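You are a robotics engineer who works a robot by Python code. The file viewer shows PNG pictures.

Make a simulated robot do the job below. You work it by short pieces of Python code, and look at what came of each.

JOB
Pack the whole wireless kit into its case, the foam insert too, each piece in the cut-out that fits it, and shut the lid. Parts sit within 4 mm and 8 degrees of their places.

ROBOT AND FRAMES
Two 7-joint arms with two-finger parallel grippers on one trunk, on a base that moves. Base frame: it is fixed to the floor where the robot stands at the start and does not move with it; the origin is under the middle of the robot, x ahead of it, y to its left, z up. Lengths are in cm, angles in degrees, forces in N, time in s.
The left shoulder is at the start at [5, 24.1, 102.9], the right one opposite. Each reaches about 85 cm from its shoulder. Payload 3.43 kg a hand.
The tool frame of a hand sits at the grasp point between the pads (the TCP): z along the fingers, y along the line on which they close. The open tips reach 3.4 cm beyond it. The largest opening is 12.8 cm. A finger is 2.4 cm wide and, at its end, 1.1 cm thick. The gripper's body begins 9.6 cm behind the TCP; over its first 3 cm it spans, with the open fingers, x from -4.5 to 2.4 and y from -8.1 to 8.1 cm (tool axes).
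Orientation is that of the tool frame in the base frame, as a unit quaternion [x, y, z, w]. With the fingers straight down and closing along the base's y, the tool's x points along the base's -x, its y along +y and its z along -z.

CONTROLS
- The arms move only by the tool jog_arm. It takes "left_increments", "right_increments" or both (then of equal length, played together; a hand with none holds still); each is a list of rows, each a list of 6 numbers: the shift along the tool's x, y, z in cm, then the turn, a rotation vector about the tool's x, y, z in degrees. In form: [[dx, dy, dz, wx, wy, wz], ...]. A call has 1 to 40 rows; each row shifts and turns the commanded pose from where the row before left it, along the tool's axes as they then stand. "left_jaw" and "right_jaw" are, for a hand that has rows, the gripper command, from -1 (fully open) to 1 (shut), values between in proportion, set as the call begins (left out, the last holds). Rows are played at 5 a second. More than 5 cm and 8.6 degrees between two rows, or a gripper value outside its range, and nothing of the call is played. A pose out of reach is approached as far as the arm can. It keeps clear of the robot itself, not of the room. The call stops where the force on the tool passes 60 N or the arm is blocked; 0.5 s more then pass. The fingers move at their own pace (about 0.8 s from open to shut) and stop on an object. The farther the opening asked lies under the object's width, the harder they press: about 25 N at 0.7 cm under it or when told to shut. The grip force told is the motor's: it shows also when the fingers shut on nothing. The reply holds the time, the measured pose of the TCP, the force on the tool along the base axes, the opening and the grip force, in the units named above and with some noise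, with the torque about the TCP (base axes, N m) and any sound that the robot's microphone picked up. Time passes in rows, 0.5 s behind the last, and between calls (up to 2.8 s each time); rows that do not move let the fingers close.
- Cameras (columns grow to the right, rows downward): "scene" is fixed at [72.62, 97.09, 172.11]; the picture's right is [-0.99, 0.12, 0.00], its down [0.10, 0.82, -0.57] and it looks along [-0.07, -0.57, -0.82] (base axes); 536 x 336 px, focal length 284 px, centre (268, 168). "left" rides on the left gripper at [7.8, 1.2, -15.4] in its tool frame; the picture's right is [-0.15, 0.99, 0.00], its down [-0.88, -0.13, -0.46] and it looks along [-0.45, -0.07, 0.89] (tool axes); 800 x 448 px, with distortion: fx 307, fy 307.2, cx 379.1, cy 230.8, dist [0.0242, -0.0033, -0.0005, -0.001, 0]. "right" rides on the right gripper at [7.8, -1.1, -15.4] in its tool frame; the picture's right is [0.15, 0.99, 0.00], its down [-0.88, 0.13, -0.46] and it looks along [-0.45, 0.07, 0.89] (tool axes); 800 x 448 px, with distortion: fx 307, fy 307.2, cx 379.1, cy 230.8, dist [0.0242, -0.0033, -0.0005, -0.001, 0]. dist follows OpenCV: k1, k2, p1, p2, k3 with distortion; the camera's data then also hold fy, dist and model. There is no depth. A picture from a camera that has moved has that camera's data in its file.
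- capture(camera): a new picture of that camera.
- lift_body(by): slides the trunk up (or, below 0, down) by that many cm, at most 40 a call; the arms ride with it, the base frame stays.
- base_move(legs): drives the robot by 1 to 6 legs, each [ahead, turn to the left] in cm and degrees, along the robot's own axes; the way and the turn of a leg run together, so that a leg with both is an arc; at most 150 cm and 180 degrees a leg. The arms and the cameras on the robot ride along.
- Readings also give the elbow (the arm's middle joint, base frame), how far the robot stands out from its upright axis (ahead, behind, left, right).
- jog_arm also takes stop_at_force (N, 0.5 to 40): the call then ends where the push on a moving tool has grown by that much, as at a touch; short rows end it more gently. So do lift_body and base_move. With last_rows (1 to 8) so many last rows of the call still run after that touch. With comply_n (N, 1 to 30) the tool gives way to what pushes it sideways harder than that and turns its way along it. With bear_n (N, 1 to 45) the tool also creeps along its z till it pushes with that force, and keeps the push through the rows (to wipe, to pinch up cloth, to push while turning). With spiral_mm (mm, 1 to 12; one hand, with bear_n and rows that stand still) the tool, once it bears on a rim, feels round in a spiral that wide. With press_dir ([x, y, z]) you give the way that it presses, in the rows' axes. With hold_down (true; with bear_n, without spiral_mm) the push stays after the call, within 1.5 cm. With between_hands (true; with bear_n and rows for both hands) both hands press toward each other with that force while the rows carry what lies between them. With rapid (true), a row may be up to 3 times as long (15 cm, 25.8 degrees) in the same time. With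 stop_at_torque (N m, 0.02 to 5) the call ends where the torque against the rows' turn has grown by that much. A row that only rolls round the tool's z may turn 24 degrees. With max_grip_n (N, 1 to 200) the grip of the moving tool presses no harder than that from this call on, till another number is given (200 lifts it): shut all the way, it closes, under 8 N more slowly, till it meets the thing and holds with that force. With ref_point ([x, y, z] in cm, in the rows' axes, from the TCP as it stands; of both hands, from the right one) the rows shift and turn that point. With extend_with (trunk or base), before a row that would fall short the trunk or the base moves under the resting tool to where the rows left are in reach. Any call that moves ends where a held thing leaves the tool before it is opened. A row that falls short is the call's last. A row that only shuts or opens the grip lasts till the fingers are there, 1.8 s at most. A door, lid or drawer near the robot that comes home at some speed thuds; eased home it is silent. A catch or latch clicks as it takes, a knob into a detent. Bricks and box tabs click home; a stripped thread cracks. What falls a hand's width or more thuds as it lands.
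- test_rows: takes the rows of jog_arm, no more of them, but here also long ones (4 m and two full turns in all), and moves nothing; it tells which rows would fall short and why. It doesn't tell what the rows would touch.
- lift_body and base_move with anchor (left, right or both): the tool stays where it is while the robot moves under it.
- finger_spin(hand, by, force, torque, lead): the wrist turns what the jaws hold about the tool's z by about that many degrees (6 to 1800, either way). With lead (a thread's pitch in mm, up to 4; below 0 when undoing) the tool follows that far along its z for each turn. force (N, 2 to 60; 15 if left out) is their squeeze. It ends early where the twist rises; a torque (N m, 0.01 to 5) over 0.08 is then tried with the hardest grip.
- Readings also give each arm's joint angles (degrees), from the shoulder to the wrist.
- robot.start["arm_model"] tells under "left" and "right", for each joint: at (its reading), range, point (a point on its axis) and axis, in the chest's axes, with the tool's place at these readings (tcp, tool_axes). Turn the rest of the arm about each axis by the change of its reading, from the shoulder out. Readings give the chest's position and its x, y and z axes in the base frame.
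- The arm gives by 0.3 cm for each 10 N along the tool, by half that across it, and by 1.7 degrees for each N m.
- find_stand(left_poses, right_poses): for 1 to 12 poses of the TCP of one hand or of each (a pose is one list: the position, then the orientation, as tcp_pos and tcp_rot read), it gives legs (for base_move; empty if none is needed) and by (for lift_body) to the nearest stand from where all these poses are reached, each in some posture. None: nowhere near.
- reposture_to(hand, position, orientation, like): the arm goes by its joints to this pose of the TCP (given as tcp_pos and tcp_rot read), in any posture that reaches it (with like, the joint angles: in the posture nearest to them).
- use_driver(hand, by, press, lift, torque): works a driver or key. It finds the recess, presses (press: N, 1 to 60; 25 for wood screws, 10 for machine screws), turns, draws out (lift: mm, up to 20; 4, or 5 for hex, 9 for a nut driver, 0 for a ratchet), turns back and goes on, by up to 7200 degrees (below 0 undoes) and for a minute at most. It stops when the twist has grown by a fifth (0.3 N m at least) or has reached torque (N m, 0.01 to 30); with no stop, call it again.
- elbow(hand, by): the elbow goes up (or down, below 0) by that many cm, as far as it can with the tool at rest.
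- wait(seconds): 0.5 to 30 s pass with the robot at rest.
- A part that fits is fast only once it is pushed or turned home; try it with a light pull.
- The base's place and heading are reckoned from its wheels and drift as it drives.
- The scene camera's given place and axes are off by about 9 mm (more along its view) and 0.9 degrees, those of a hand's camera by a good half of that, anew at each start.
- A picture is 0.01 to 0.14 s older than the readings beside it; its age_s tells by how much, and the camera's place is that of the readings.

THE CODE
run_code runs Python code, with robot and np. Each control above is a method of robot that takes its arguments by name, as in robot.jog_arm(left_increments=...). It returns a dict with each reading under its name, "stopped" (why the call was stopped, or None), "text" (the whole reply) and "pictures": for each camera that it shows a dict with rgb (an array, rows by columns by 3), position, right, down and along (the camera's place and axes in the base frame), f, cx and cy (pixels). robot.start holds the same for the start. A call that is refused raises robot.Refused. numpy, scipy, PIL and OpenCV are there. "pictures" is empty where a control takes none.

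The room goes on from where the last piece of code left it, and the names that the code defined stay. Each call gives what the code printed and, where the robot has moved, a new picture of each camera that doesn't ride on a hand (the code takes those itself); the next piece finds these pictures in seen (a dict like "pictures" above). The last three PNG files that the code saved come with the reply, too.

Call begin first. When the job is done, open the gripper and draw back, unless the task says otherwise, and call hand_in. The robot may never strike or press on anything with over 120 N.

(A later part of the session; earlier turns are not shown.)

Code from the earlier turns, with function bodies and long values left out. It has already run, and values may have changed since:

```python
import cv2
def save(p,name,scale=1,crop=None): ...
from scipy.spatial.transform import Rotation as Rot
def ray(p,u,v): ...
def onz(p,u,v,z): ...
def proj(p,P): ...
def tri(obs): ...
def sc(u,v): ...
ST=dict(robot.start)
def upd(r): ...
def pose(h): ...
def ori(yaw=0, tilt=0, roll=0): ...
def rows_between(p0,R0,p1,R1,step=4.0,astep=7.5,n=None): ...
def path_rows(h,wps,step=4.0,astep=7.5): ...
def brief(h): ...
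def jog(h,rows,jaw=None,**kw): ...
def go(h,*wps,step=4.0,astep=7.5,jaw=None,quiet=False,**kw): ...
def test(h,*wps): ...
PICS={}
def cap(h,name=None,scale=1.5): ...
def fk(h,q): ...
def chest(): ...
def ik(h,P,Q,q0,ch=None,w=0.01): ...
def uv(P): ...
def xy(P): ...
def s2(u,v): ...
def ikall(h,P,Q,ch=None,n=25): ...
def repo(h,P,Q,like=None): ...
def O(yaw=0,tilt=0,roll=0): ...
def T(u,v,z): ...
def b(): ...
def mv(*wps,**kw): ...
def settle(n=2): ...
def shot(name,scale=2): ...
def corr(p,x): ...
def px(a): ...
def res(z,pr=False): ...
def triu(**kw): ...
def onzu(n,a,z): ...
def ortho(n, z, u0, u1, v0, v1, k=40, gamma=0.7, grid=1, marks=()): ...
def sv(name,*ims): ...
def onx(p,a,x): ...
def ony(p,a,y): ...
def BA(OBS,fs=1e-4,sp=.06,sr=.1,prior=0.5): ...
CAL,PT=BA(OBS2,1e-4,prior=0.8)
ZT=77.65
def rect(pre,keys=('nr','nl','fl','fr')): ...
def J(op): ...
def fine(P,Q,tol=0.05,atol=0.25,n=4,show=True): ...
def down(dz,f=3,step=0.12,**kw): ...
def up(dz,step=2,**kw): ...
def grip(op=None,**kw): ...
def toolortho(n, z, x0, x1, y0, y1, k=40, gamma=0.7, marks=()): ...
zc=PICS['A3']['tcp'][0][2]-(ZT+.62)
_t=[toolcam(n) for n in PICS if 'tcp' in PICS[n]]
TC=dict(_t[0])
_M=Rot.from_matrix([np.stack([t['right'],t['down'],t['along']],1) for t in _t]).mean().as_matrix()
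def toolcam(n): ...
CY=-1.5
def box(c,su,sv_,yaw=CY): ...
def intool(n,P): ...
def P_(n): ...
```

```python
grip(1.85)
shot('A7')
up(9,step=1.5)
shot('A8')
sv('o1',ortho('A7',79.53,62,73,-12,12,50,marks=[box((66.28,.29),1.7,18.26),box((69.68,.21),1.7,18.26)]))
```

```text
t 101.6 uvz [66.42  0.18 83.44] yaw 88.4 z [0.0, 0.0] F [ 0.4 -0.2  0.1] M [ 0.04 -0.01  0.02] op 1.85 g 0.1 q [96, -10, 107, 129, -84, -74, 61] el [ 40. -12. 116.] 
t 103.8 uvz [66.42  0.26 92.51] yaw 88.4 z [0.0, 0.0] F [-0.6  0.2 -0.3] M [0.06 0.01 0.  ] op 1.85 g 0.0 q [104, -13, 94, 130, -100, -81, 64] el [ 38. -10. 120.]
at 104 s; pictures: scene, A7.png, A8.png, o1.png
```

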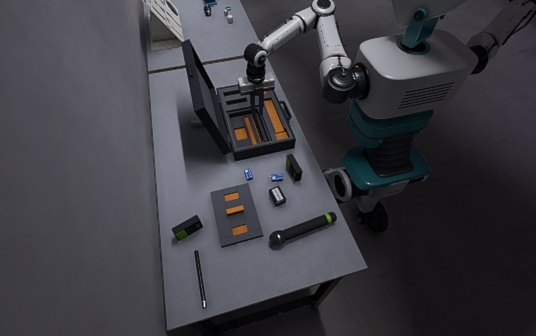

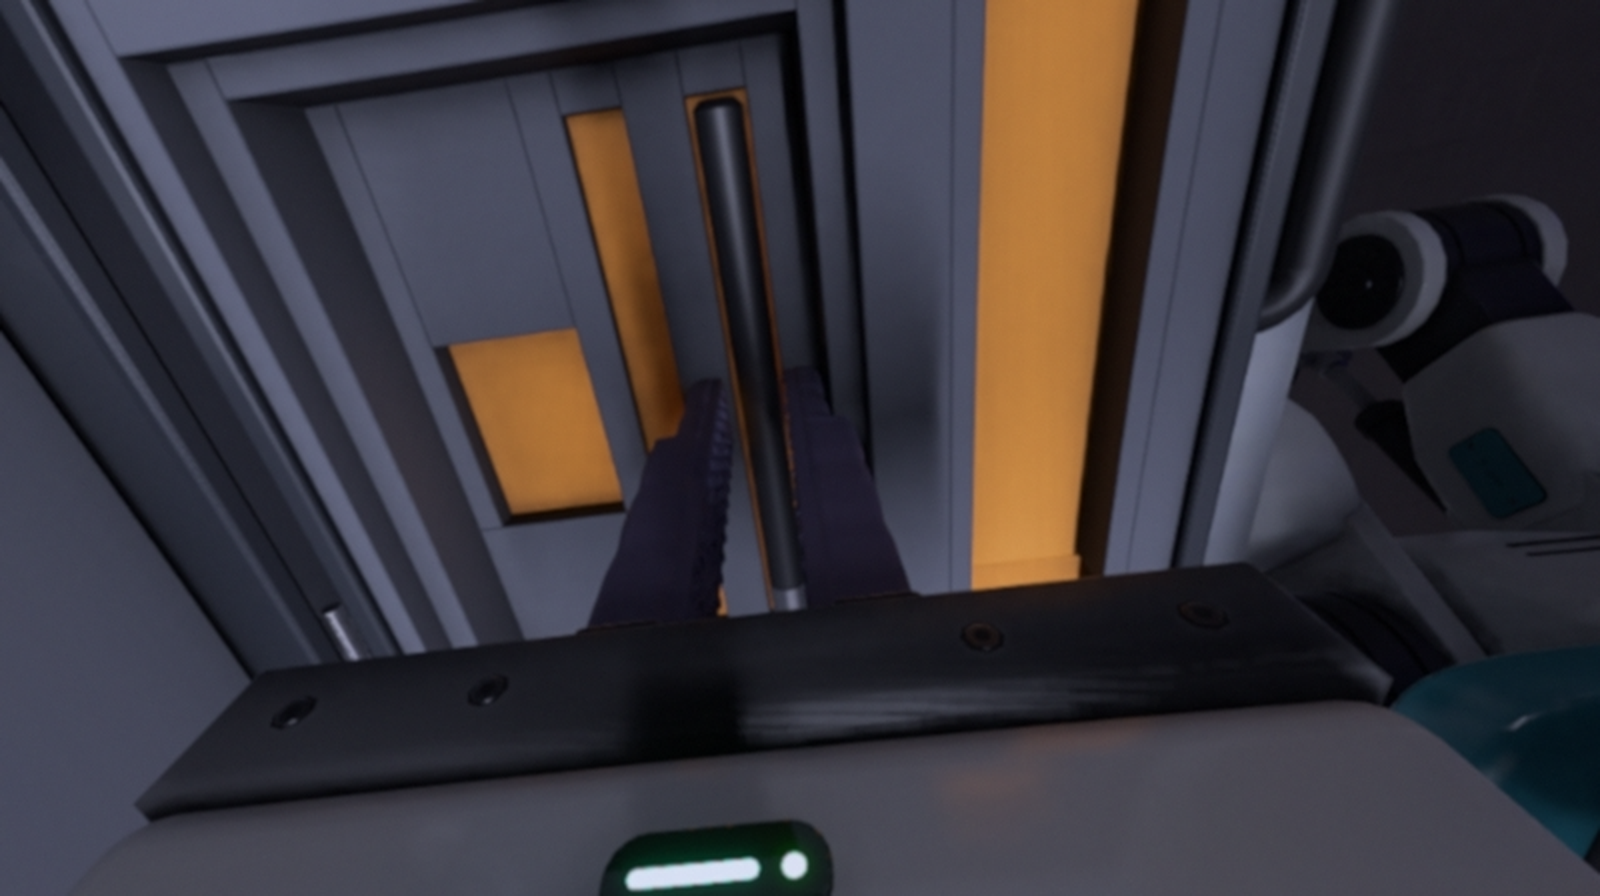

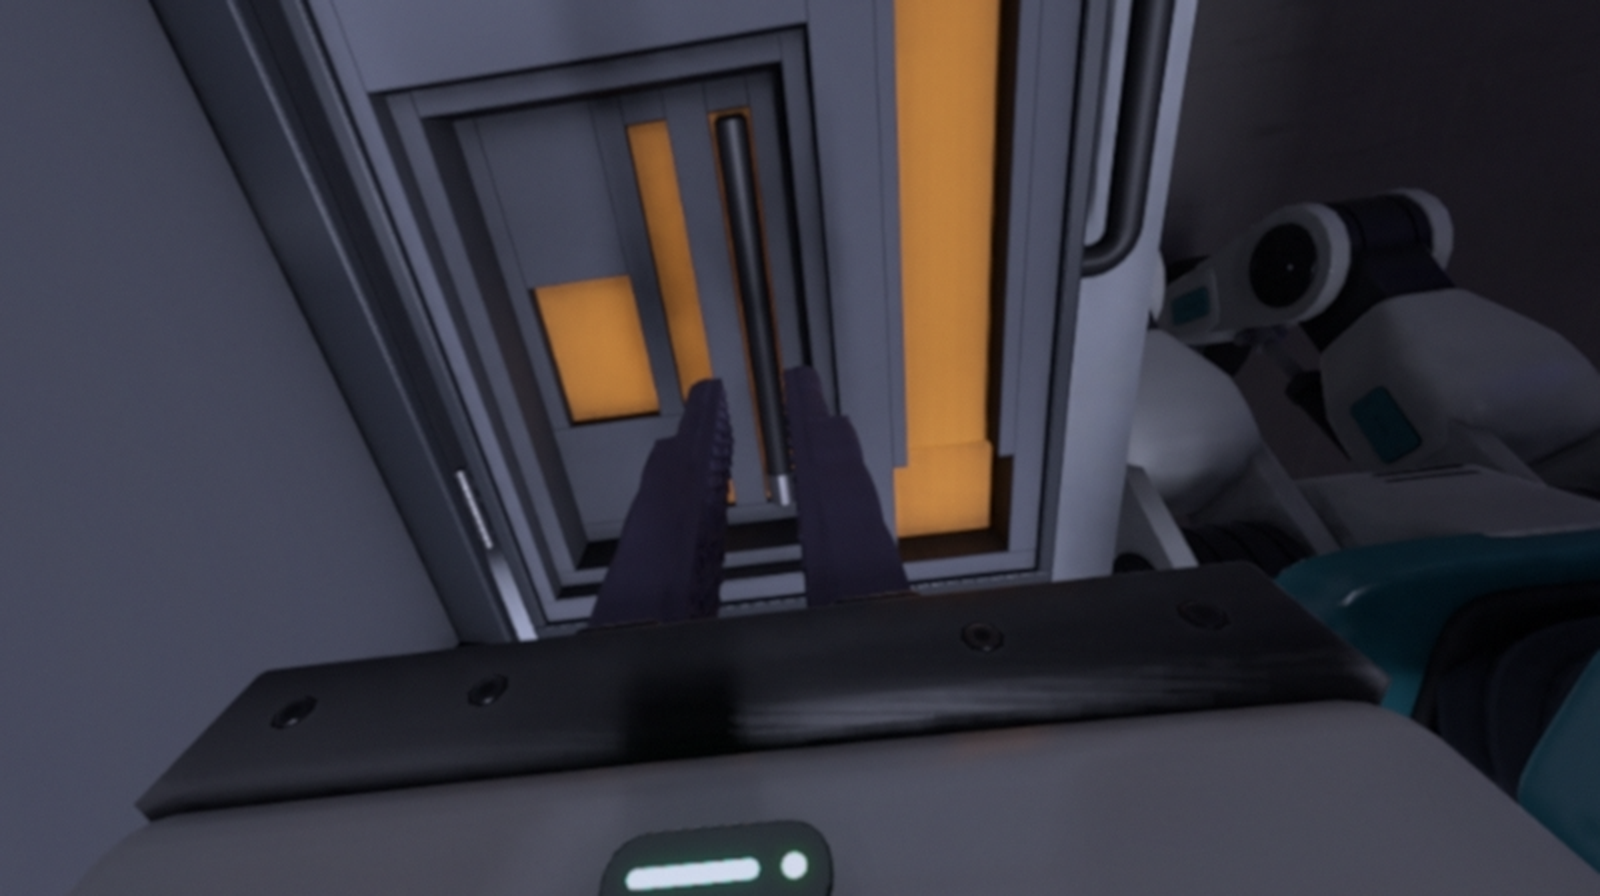

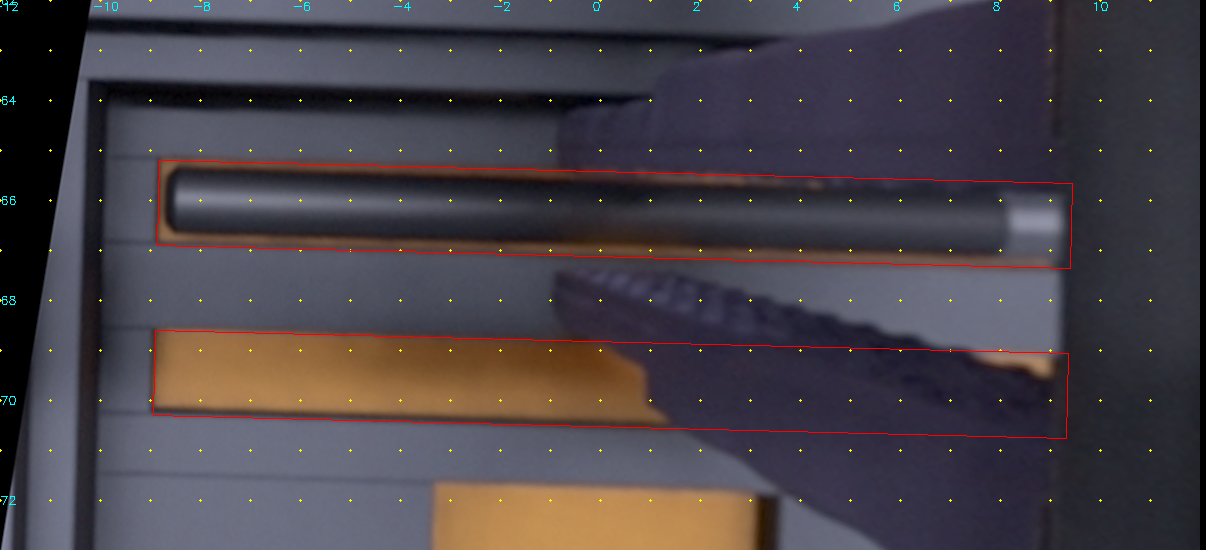

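```python
mv(((68,2,98),O(80)),((72,5,98),O(0)),step=3)
r=upd(robot.base_move(legs=[[-19,0]]));print(r['stopped'],ST['robot x, y, heading'],uv(ST['chest position']));b()
mv(((69,2,93),O(0,-5)),step=3)
shot('G1')
def model(): return [box((66.28,.29),1.7,18.26),box((69.68,.21),1.7,18.26),box((74.06,.09),4.59,6.89)]
sv('o1',ortho('G1',79.53,62,79,-12,12,50,marks=model()))
```

```text
t 107.2 uvz [71.93  4.84 97.98] yaw -0.2 z [-0.002, 0.002] F [-0.8 -0.4  0.5] M [-0.   -0.03  0.  ] op 1.85 g 0.1 q [125, 0, 92, 124, -120, -70, -26] el [ 45.  -6. 131.] 
None [13.68, 46.74, -82.7] [ 21.    44.14 113.08]
t 109.0 uvz [72.51 24.12 97.87] yaw -0.0 z [-0.006, 0.002] F [-1.2 -0.4 -0.3] M [-0.01  0.   -0.01] op 1.85 g 0.0 q [125, 0, 92, 124, -120, -70, -26] el [ 46.  13. 130.] 
t 111.1 uvz [68.89  2.05 93.11] yaw 0.1 z [-0.082, 0.002] F [0.5 0.9 0.3] M [0.   0.03 0.  ] op 1.85 g 0.0 q [111, -6, 107, 93, -110, -80, 11] el [ 43.   9. 124.]
at 112 s; pictures: scene, G1.png, o1.png
```

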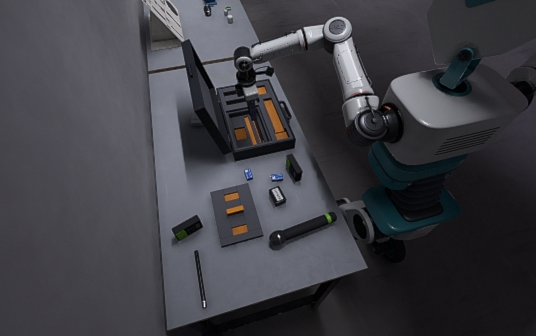

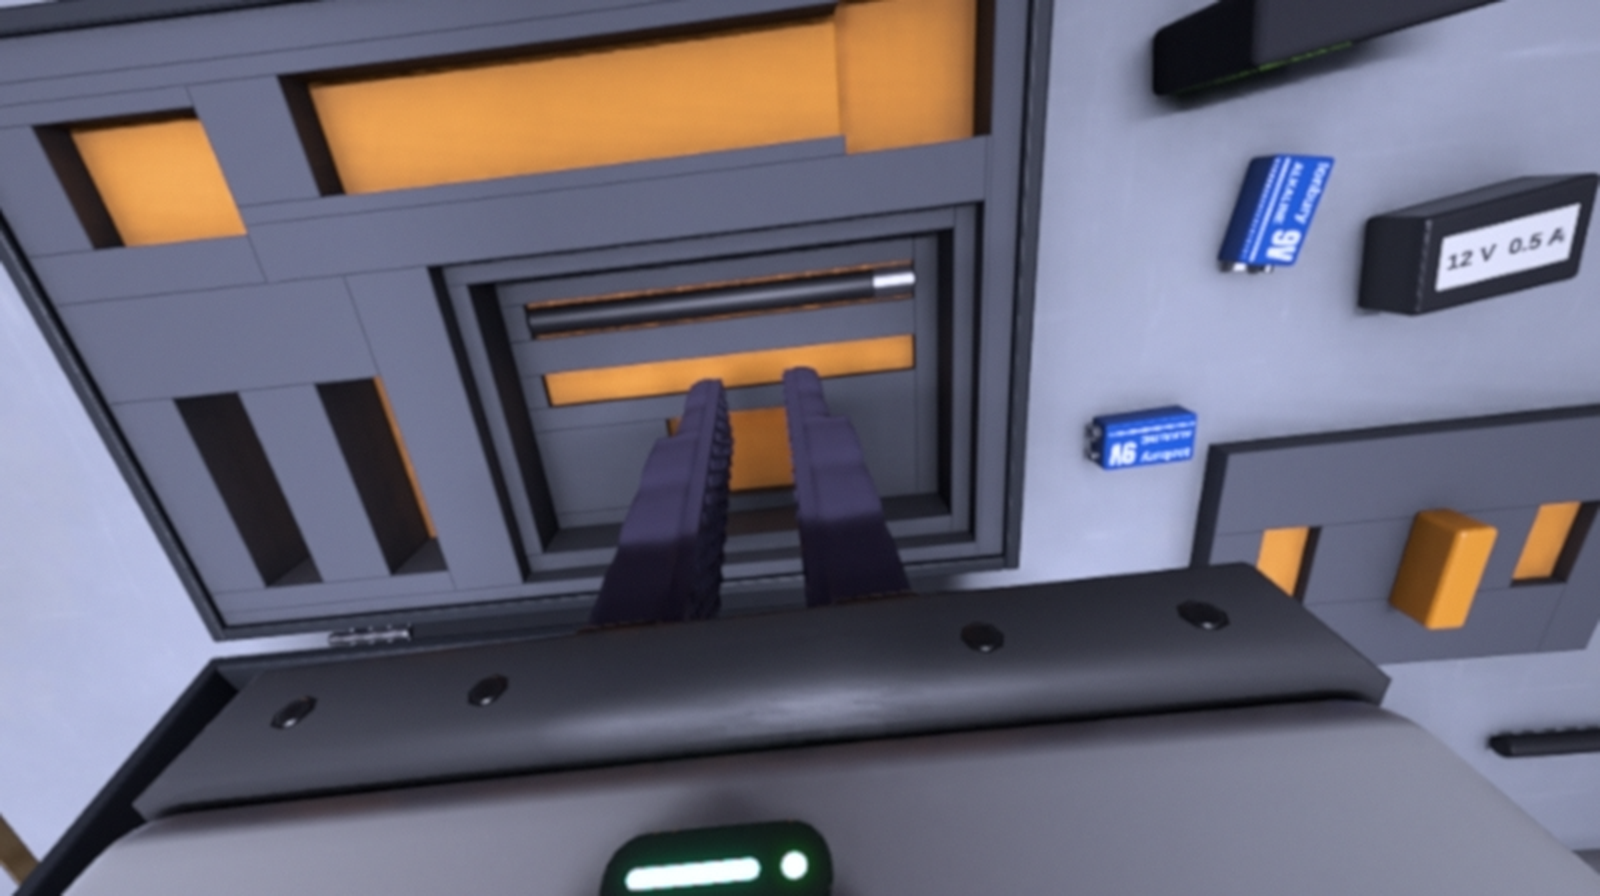

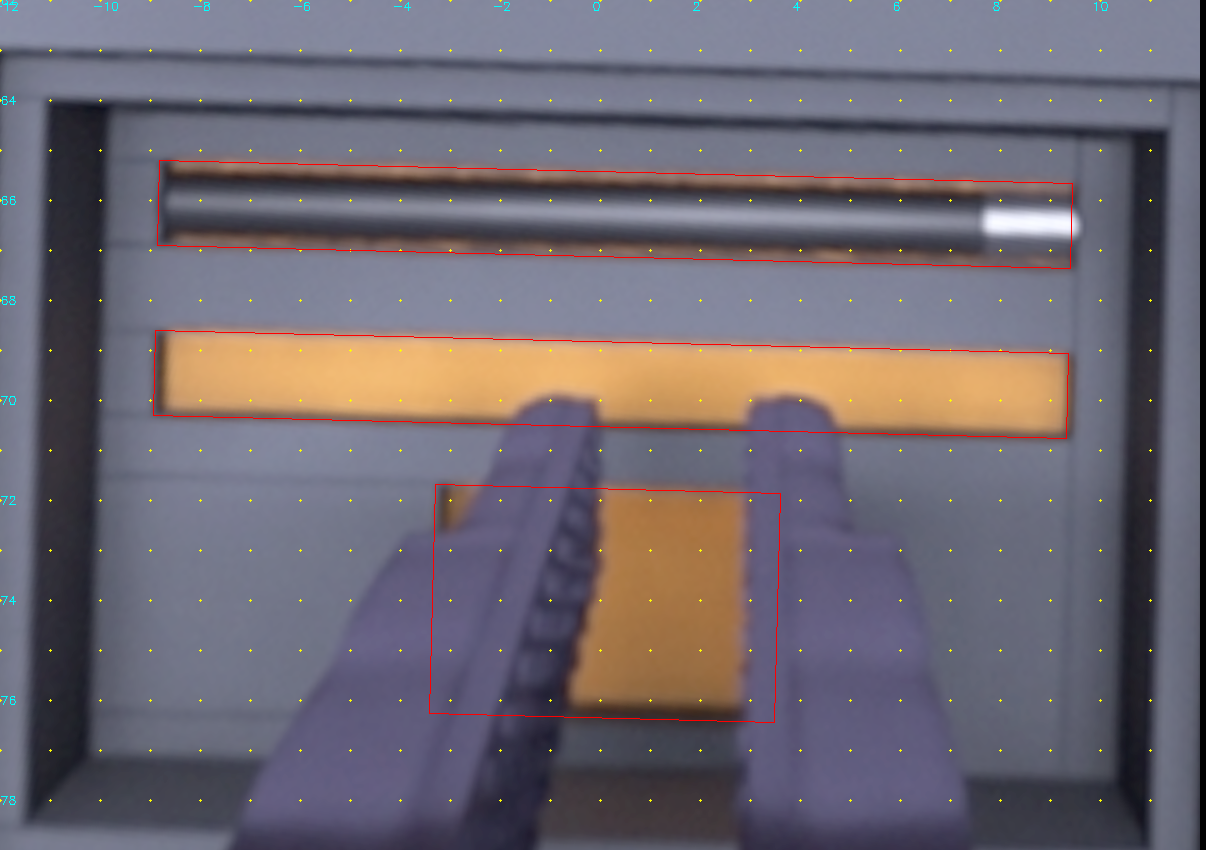

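```python
print('old',PT['ins_nr'],PT['ins_nl'],PT['ins_fl'])
print('F3',onzu('F3',(1086,544),79.1))
print('A1',onzu('A1',(441,226),79.1),onzu('A1',(122,626),79.1))
print('A2',onzu('A2',(349,256),79.1))
print('A4',onzu('A4',(448,231),79.1),onzu('A4',(141,617),79.1))
print('G1',onzu('G1',(1226,452),79.1),onzu('G1',(1586,648),79.1))
save(seen['scene'],'s.png',4,(150,130,380,320))
```

```text
old [80.06 29.86 79.02] [80.48 51.57 79.07] [95.11 51.15 79.18]
F3 [80.53 51.78 79.1 ]
A1 [78.   46.99 79.1 ] [92.31 24.77 79.1 ]
A2 [78.1  46.88 79.1 ]
A4 [78.01 46.75 79.1 ] [92.34 24.55 79.1 ]
G1 [77.49 25.08 79.1 ] [92.61 46.61 79.1 ]
at 112 s; pictures: s.png
```

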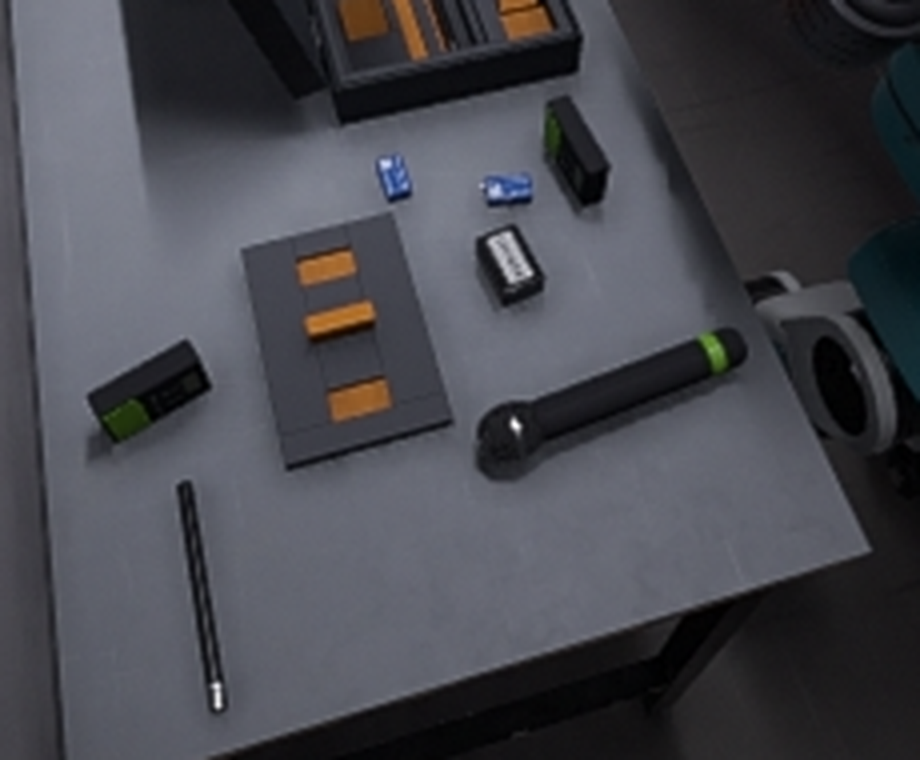

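```python
mv(((70,10,97),O(0)),((80,35,97),O(0)),((95,45,94),O(0,5)),step=3,jaw=J(12.8))
shot('H1')
mv(((97,54,92),O(88)),step=3,jaw=J(4.5))
shot('H2')
sv('o1',ortho('H1',ZT+.62,92,110,28,68,30),)
```

```text
t 116.1 uvz [95.23 44.97 94.02] yaw -0.2 z [0.082, 0.003] F [-1.  -0.5 -0.5] M [-0.01  0.01 -0.02] op 12.76 g 0.1 q [139, 53, 74, 81, -119, -67, -43] el [ 71.  27. 126.] 
t 119.4 uvz [96.8  54.09 91.79] yaw 88.1 z [0.005, -0.003] F [-0.1  0.   0.5] M [ 0.01 -0.    0.01] op 4.55 g 0.1 q [136, 74, 60, 63, -107, -82, 41] el [ 75.  34. 119.]
at 120 s; pictures: scene, H1.png, H2.png, o1.png
```

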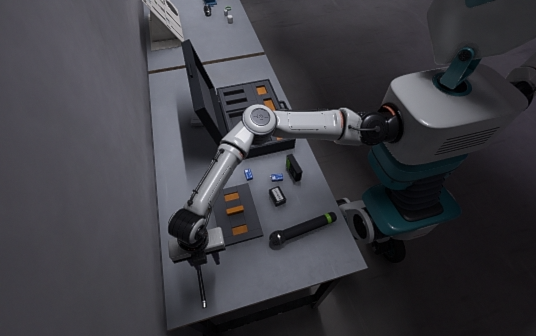

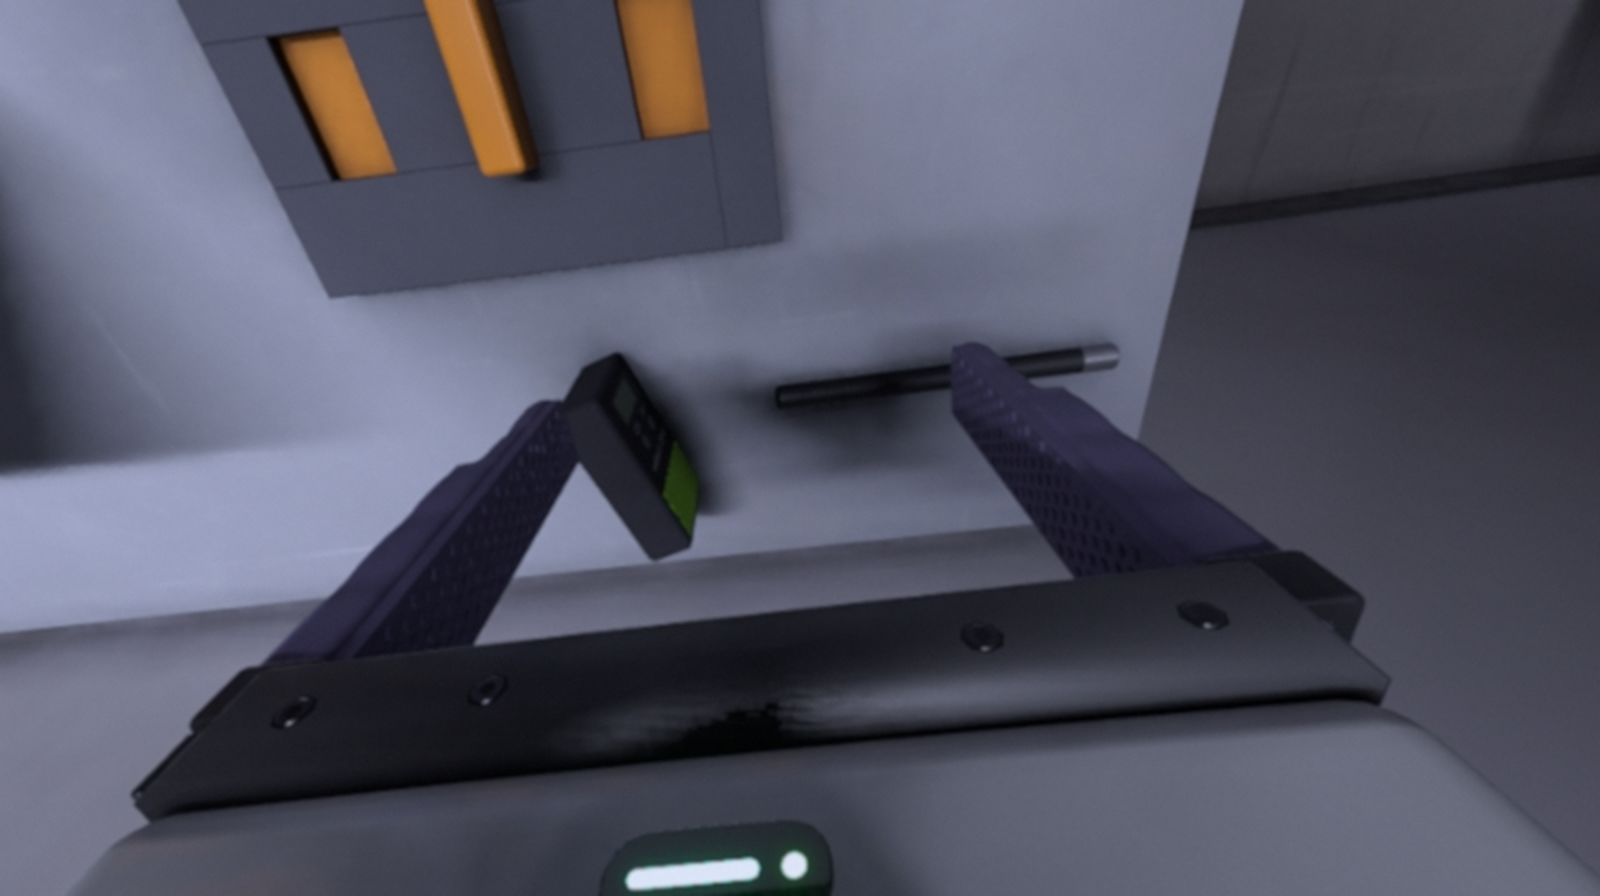

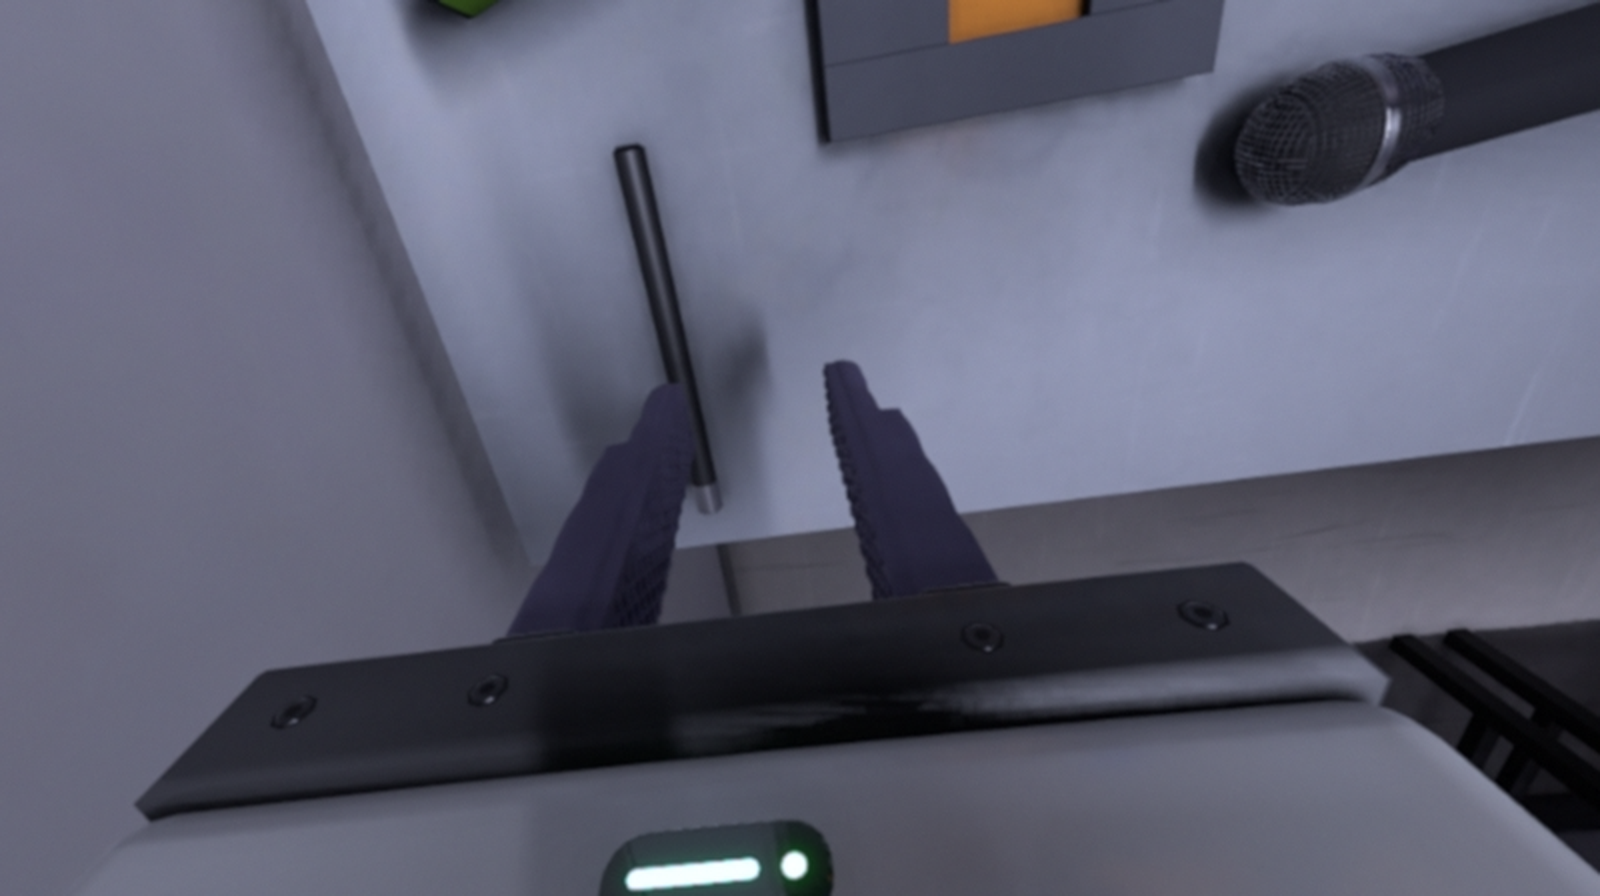

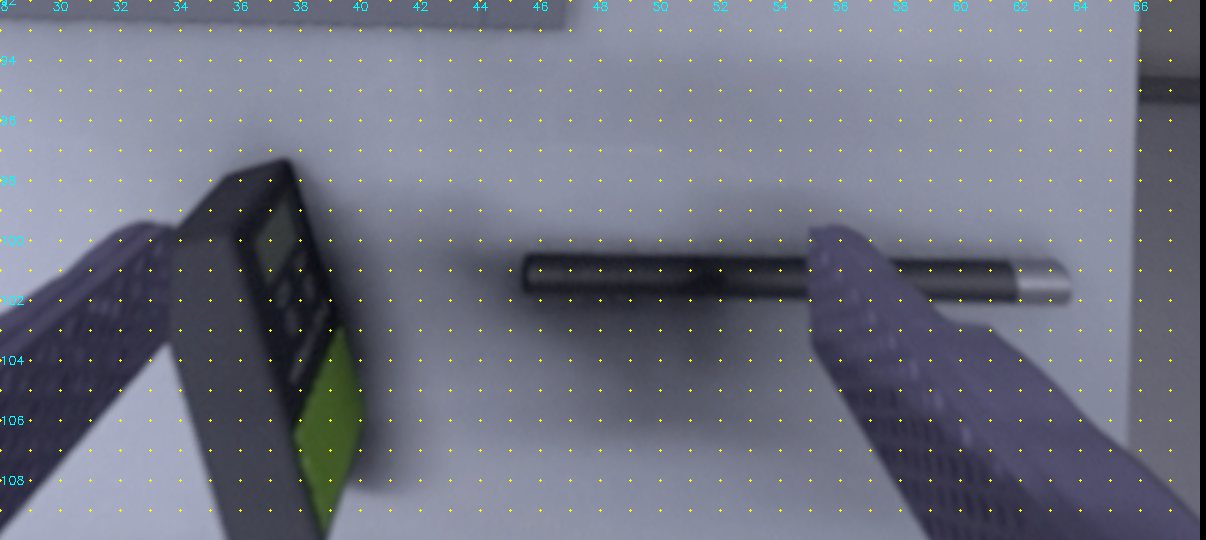

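```python
print('back edge',onzu('H1',(700,555),ZT),onzu('H2',(420,255),ZT))
print('ant',onzu('H2',(629,146),ZT+.62),onzu('H2',(709,505),ZT+.62))
print(test('left',(T(101.2,54.35,87),O(89)),(T(101.2,54.35,81.4),O(89))))
mv(((101.2,54.35,86),O(89)),step=1.5)
shot('H3')
sv('o1',ortho('H3',ZT+.62,97,105,43,66,50),)
```

```text
back edge [111.95  38.99  77.65] [111.61  48.24  77.65]
ant [100.82  45.58  78.27] [101.23  63.25  78.27]
every row is in reach
t 121.3 uvz [101.35  54.3   86.15] yaw 89.0 z [-0.004, -0.001] F [0.6 0.7 0.2] M [-0.02  0.    0.01] op 4.55 g 0.0 q [136, 88, 59, 40, -102, -82, 54] el [ 76.  39. 113.]
at 122 s; pictures: scene, H3.png, o1.png
```

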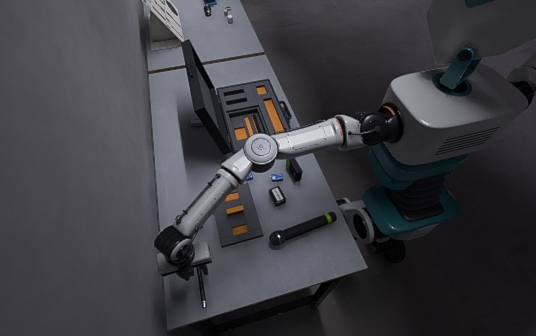

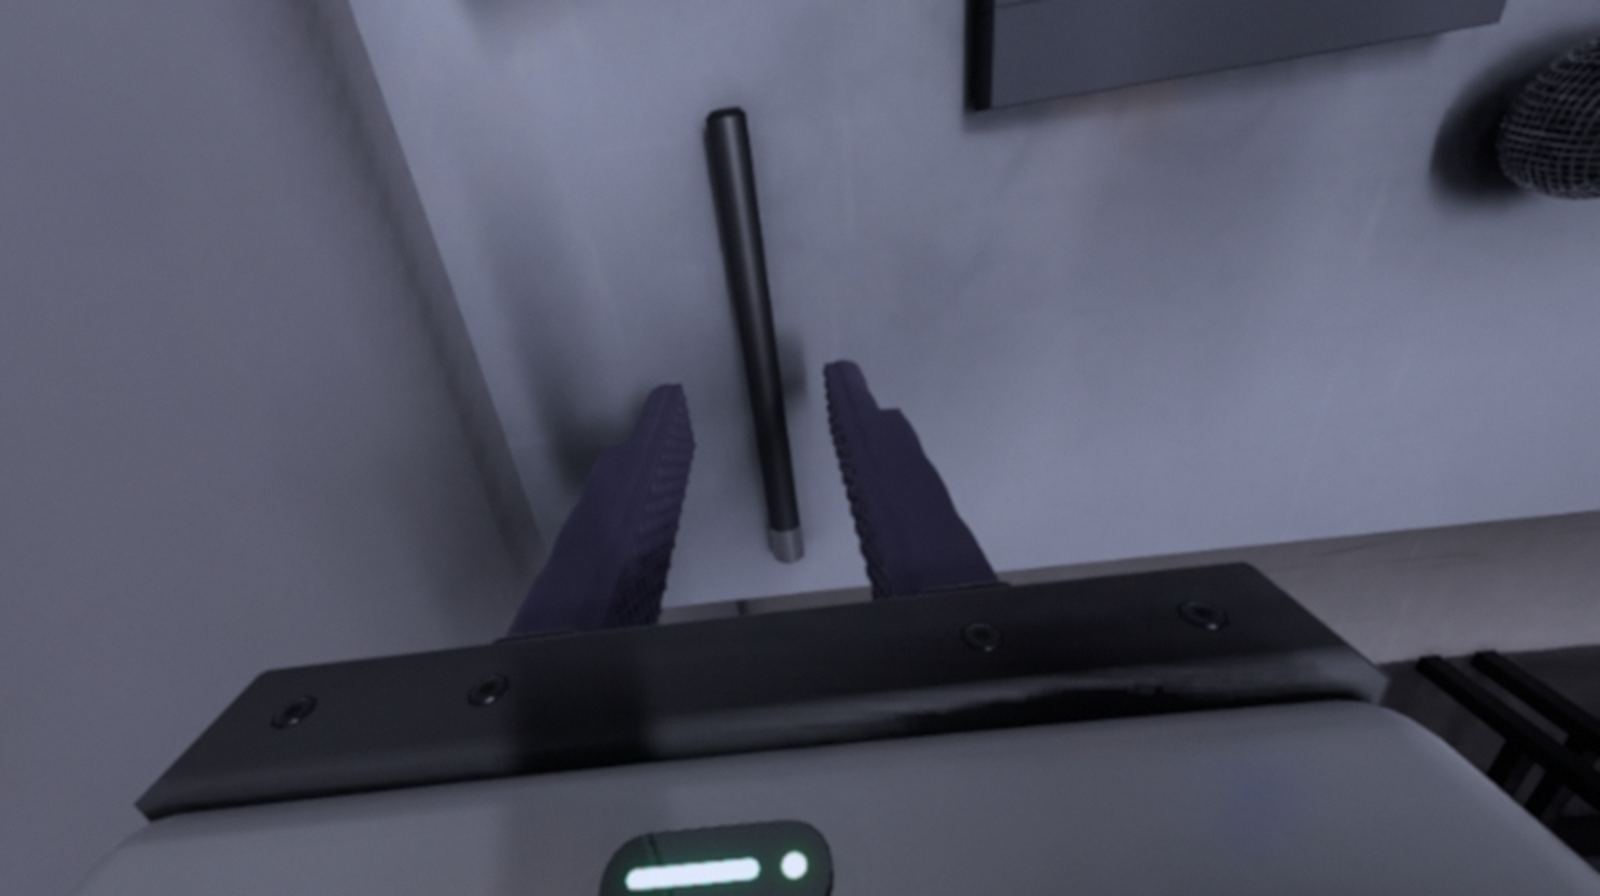

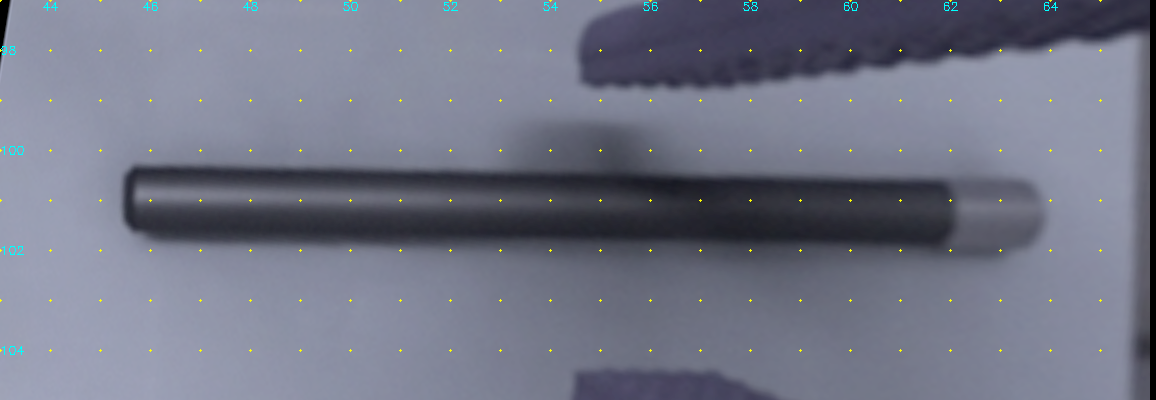

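```python
mv(((101.2,54.42,82.3),O(89)),step=1.2);settle()
down(1.5)
up(0.25);grip()
shot('H4');zc=PICS['H4']['tcp'][0][2]-(ZT+.62);print(zc)
up(7,step=1.2)
shot('H5')
sv('o1',toolortho('H4',zc,-10,11,-3,3,50),toolortho('H5',zc,-10,11,-3,3,50),toolortho('A5',3.14,-10,11,-3,3,50))
```

```text
t 122.9 uvz [101.06  54.39  82.25] yaw 89.1 z [-0.001, 0.007] F [ 0.8 -0.8 -0.1] M [ 0.01 -0.    0.01] op 4.55 g 0.0 q [139, 89, 65, 40, -110, -75, 54] el [ 76.  39. 113.] 
STOPPED stopped in row 10 (left hand): the force on the tool changed by as much as was asked; the commanded pose now lies on the row's line, as far along as the tool got
t 125.8 uvz [101.13  54.43  81.46] yaw 89.1 z [-0.001, 0.007] F [-0.5  0.4 -0.2] M [-0.06 -0.    0.01] op 4.55 g 0.1 q [140, 90, 66, 39, -111, -74, 55] el [ 76.  39. 112.] stopped in row 10 (left hand): the force on the tool changed by as much as was asked; the commanded pose now lies on the row's line, as far along as the tool got
t 126.4 uvz [101.06  54.28  81.67] yaw 89.1 z [0.002, 0.007] F [-0.5 -0.2  0.7] M [ 0.02 -0.02 -0.01] op 4.55 g 0.0 q [139, 90, 66, 39, -110, -74, 55] el [ 76.  39. 113.] 
t 127.8 uvz [101.06  54.29  81.67] yaw 89.1 z [0.0, 0.006] F [-0.6 -0.   0.2] M [ 0.03 -0.01  0.  ] op 1.27 g 24.8 q [139, 90, 66, 39, -110, -74, 55] el [ 76.  39. 113.] 
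3.3999999999999915
t 129.9 uvz [101.02  54.22  88.7 ] yaw 89.1 z [0.0, 0.006] F [-0.1 -0.5 -0.7] M [ 0.03 -0.    0.03] op 1.27 g 24.8 q [134, 85, 57, 43, -100, -85, 52] el [ 76.  38. 114.]
at 130 s; pictures: scene, H4.png, H5.png, o1.png
```

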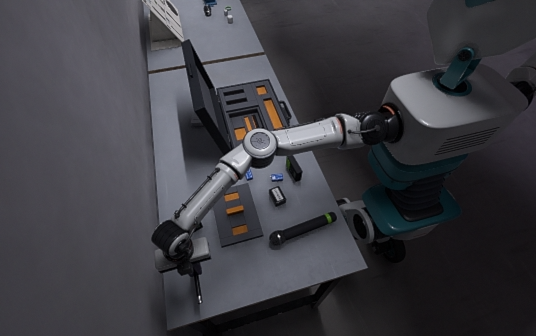

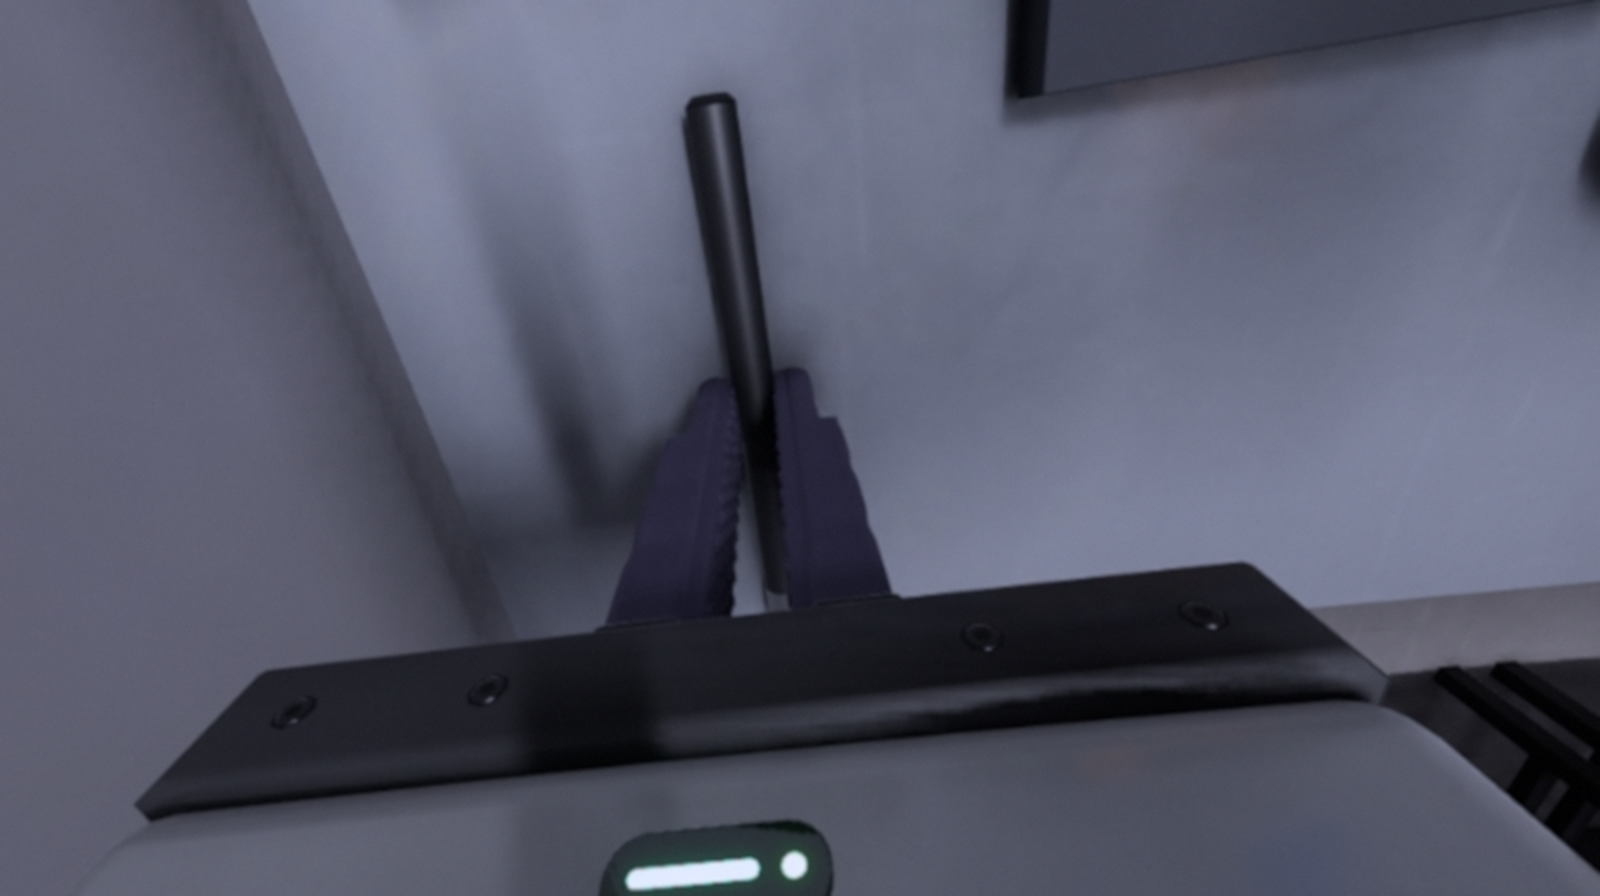

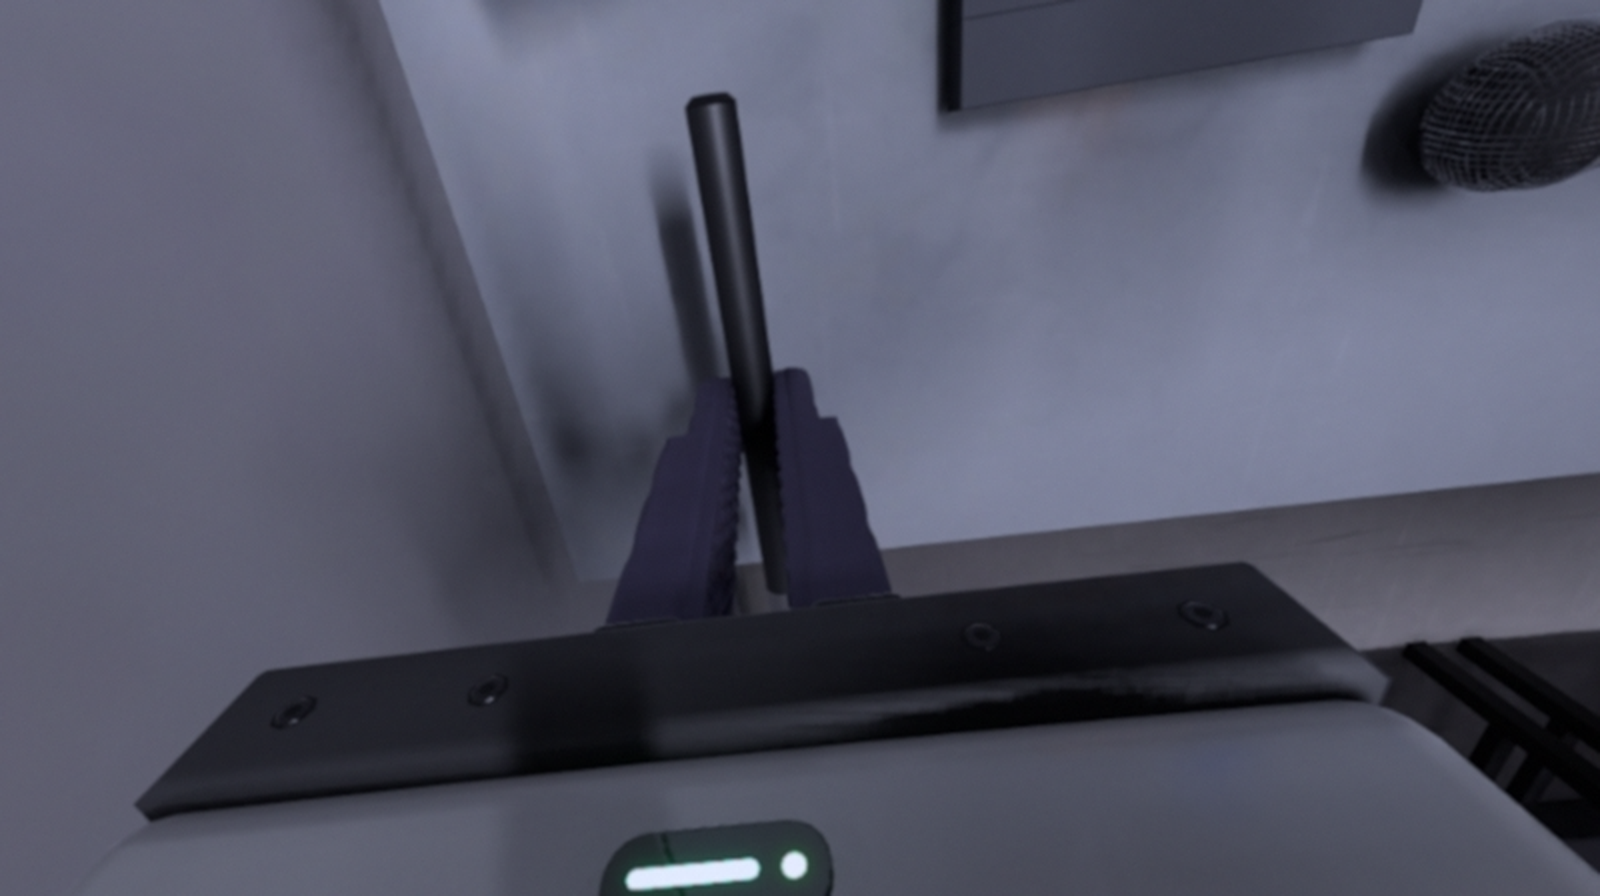

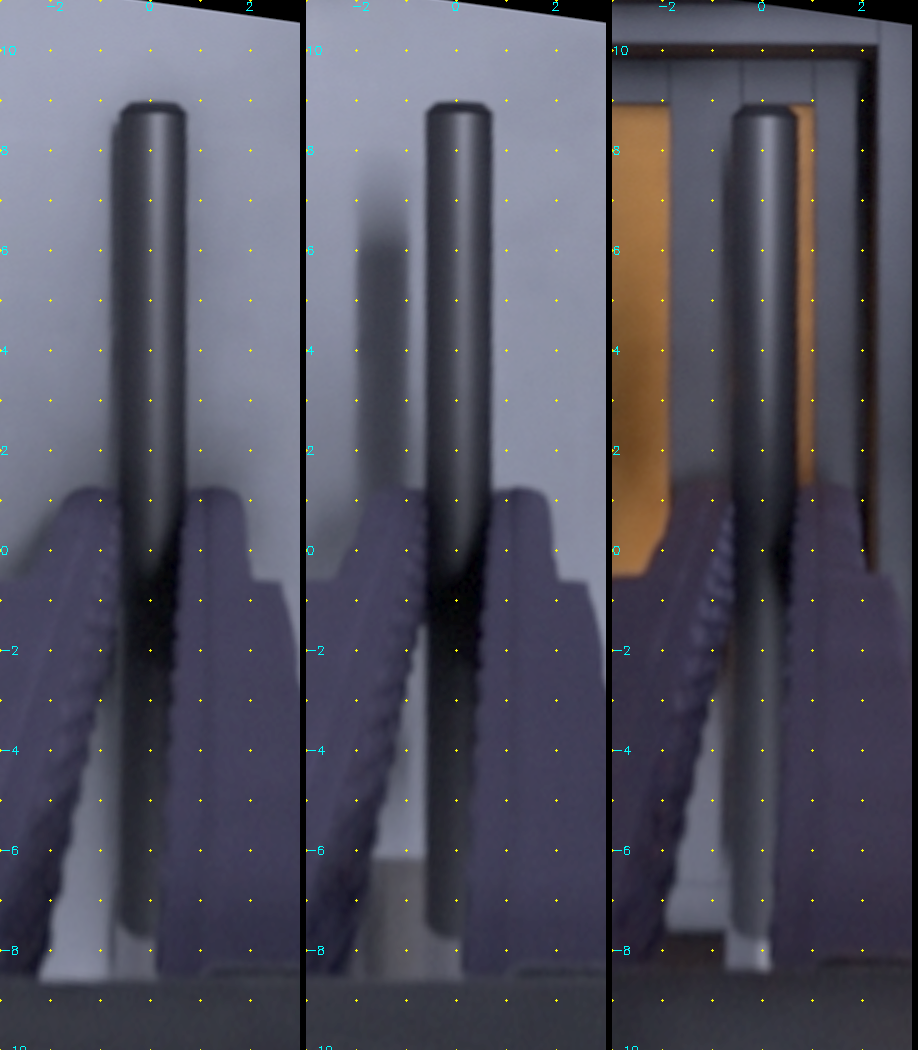

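```python
mv(((95,52,95),O(89)),((72,35,95),O(89)),((69.75,0.25,93),O(88.5)),step=3)
mv(((69.75,0.25,85),O(88.5)),step=1.5);fine((69.75,0.25,84.3),O(88.5),tol=0.08,atol=0.4,n=3)
shot('H6')
sv('o1',ortho('H6',79.53,62,79,-12,12,50,marks=model()))
```

```text
t 136.1 uvz [69.84  0.41 92.81] yaw 88.6 z [-0.004, -0.001] F [-0.   0.4 -0.9] M [-0.01  0.    0.  ] op 1.27 g 24.6 q [103, -9, 99, 90, -103, -83, 100] el [ 41.   8. 120.] 
t 137.6 uvz [69.78  0.2  85.14] yaw 88.6 z [0.004, -0.005] F [ 0.4 -0.6 -0.3] M [-0.03  0.02 -0.02] op 1.27 g 24.7 q [96, -8, 105, 90, -96, -76, 100] el [ 42.   8. 115.] 
t 139.3 uvz [69.89  0.3  84.27] yaw 88.7 z [-0.002, 0.009] F [-0.2  0.3 -0.8] M [-0.   -0.01 -0.03] op 1.27 g 24.6 q [95, -8, 105, 90, -95, -76, 100] el [ 42.   8. 115.]
at 140 s; pictures: scene, H6.png, o1.png
```

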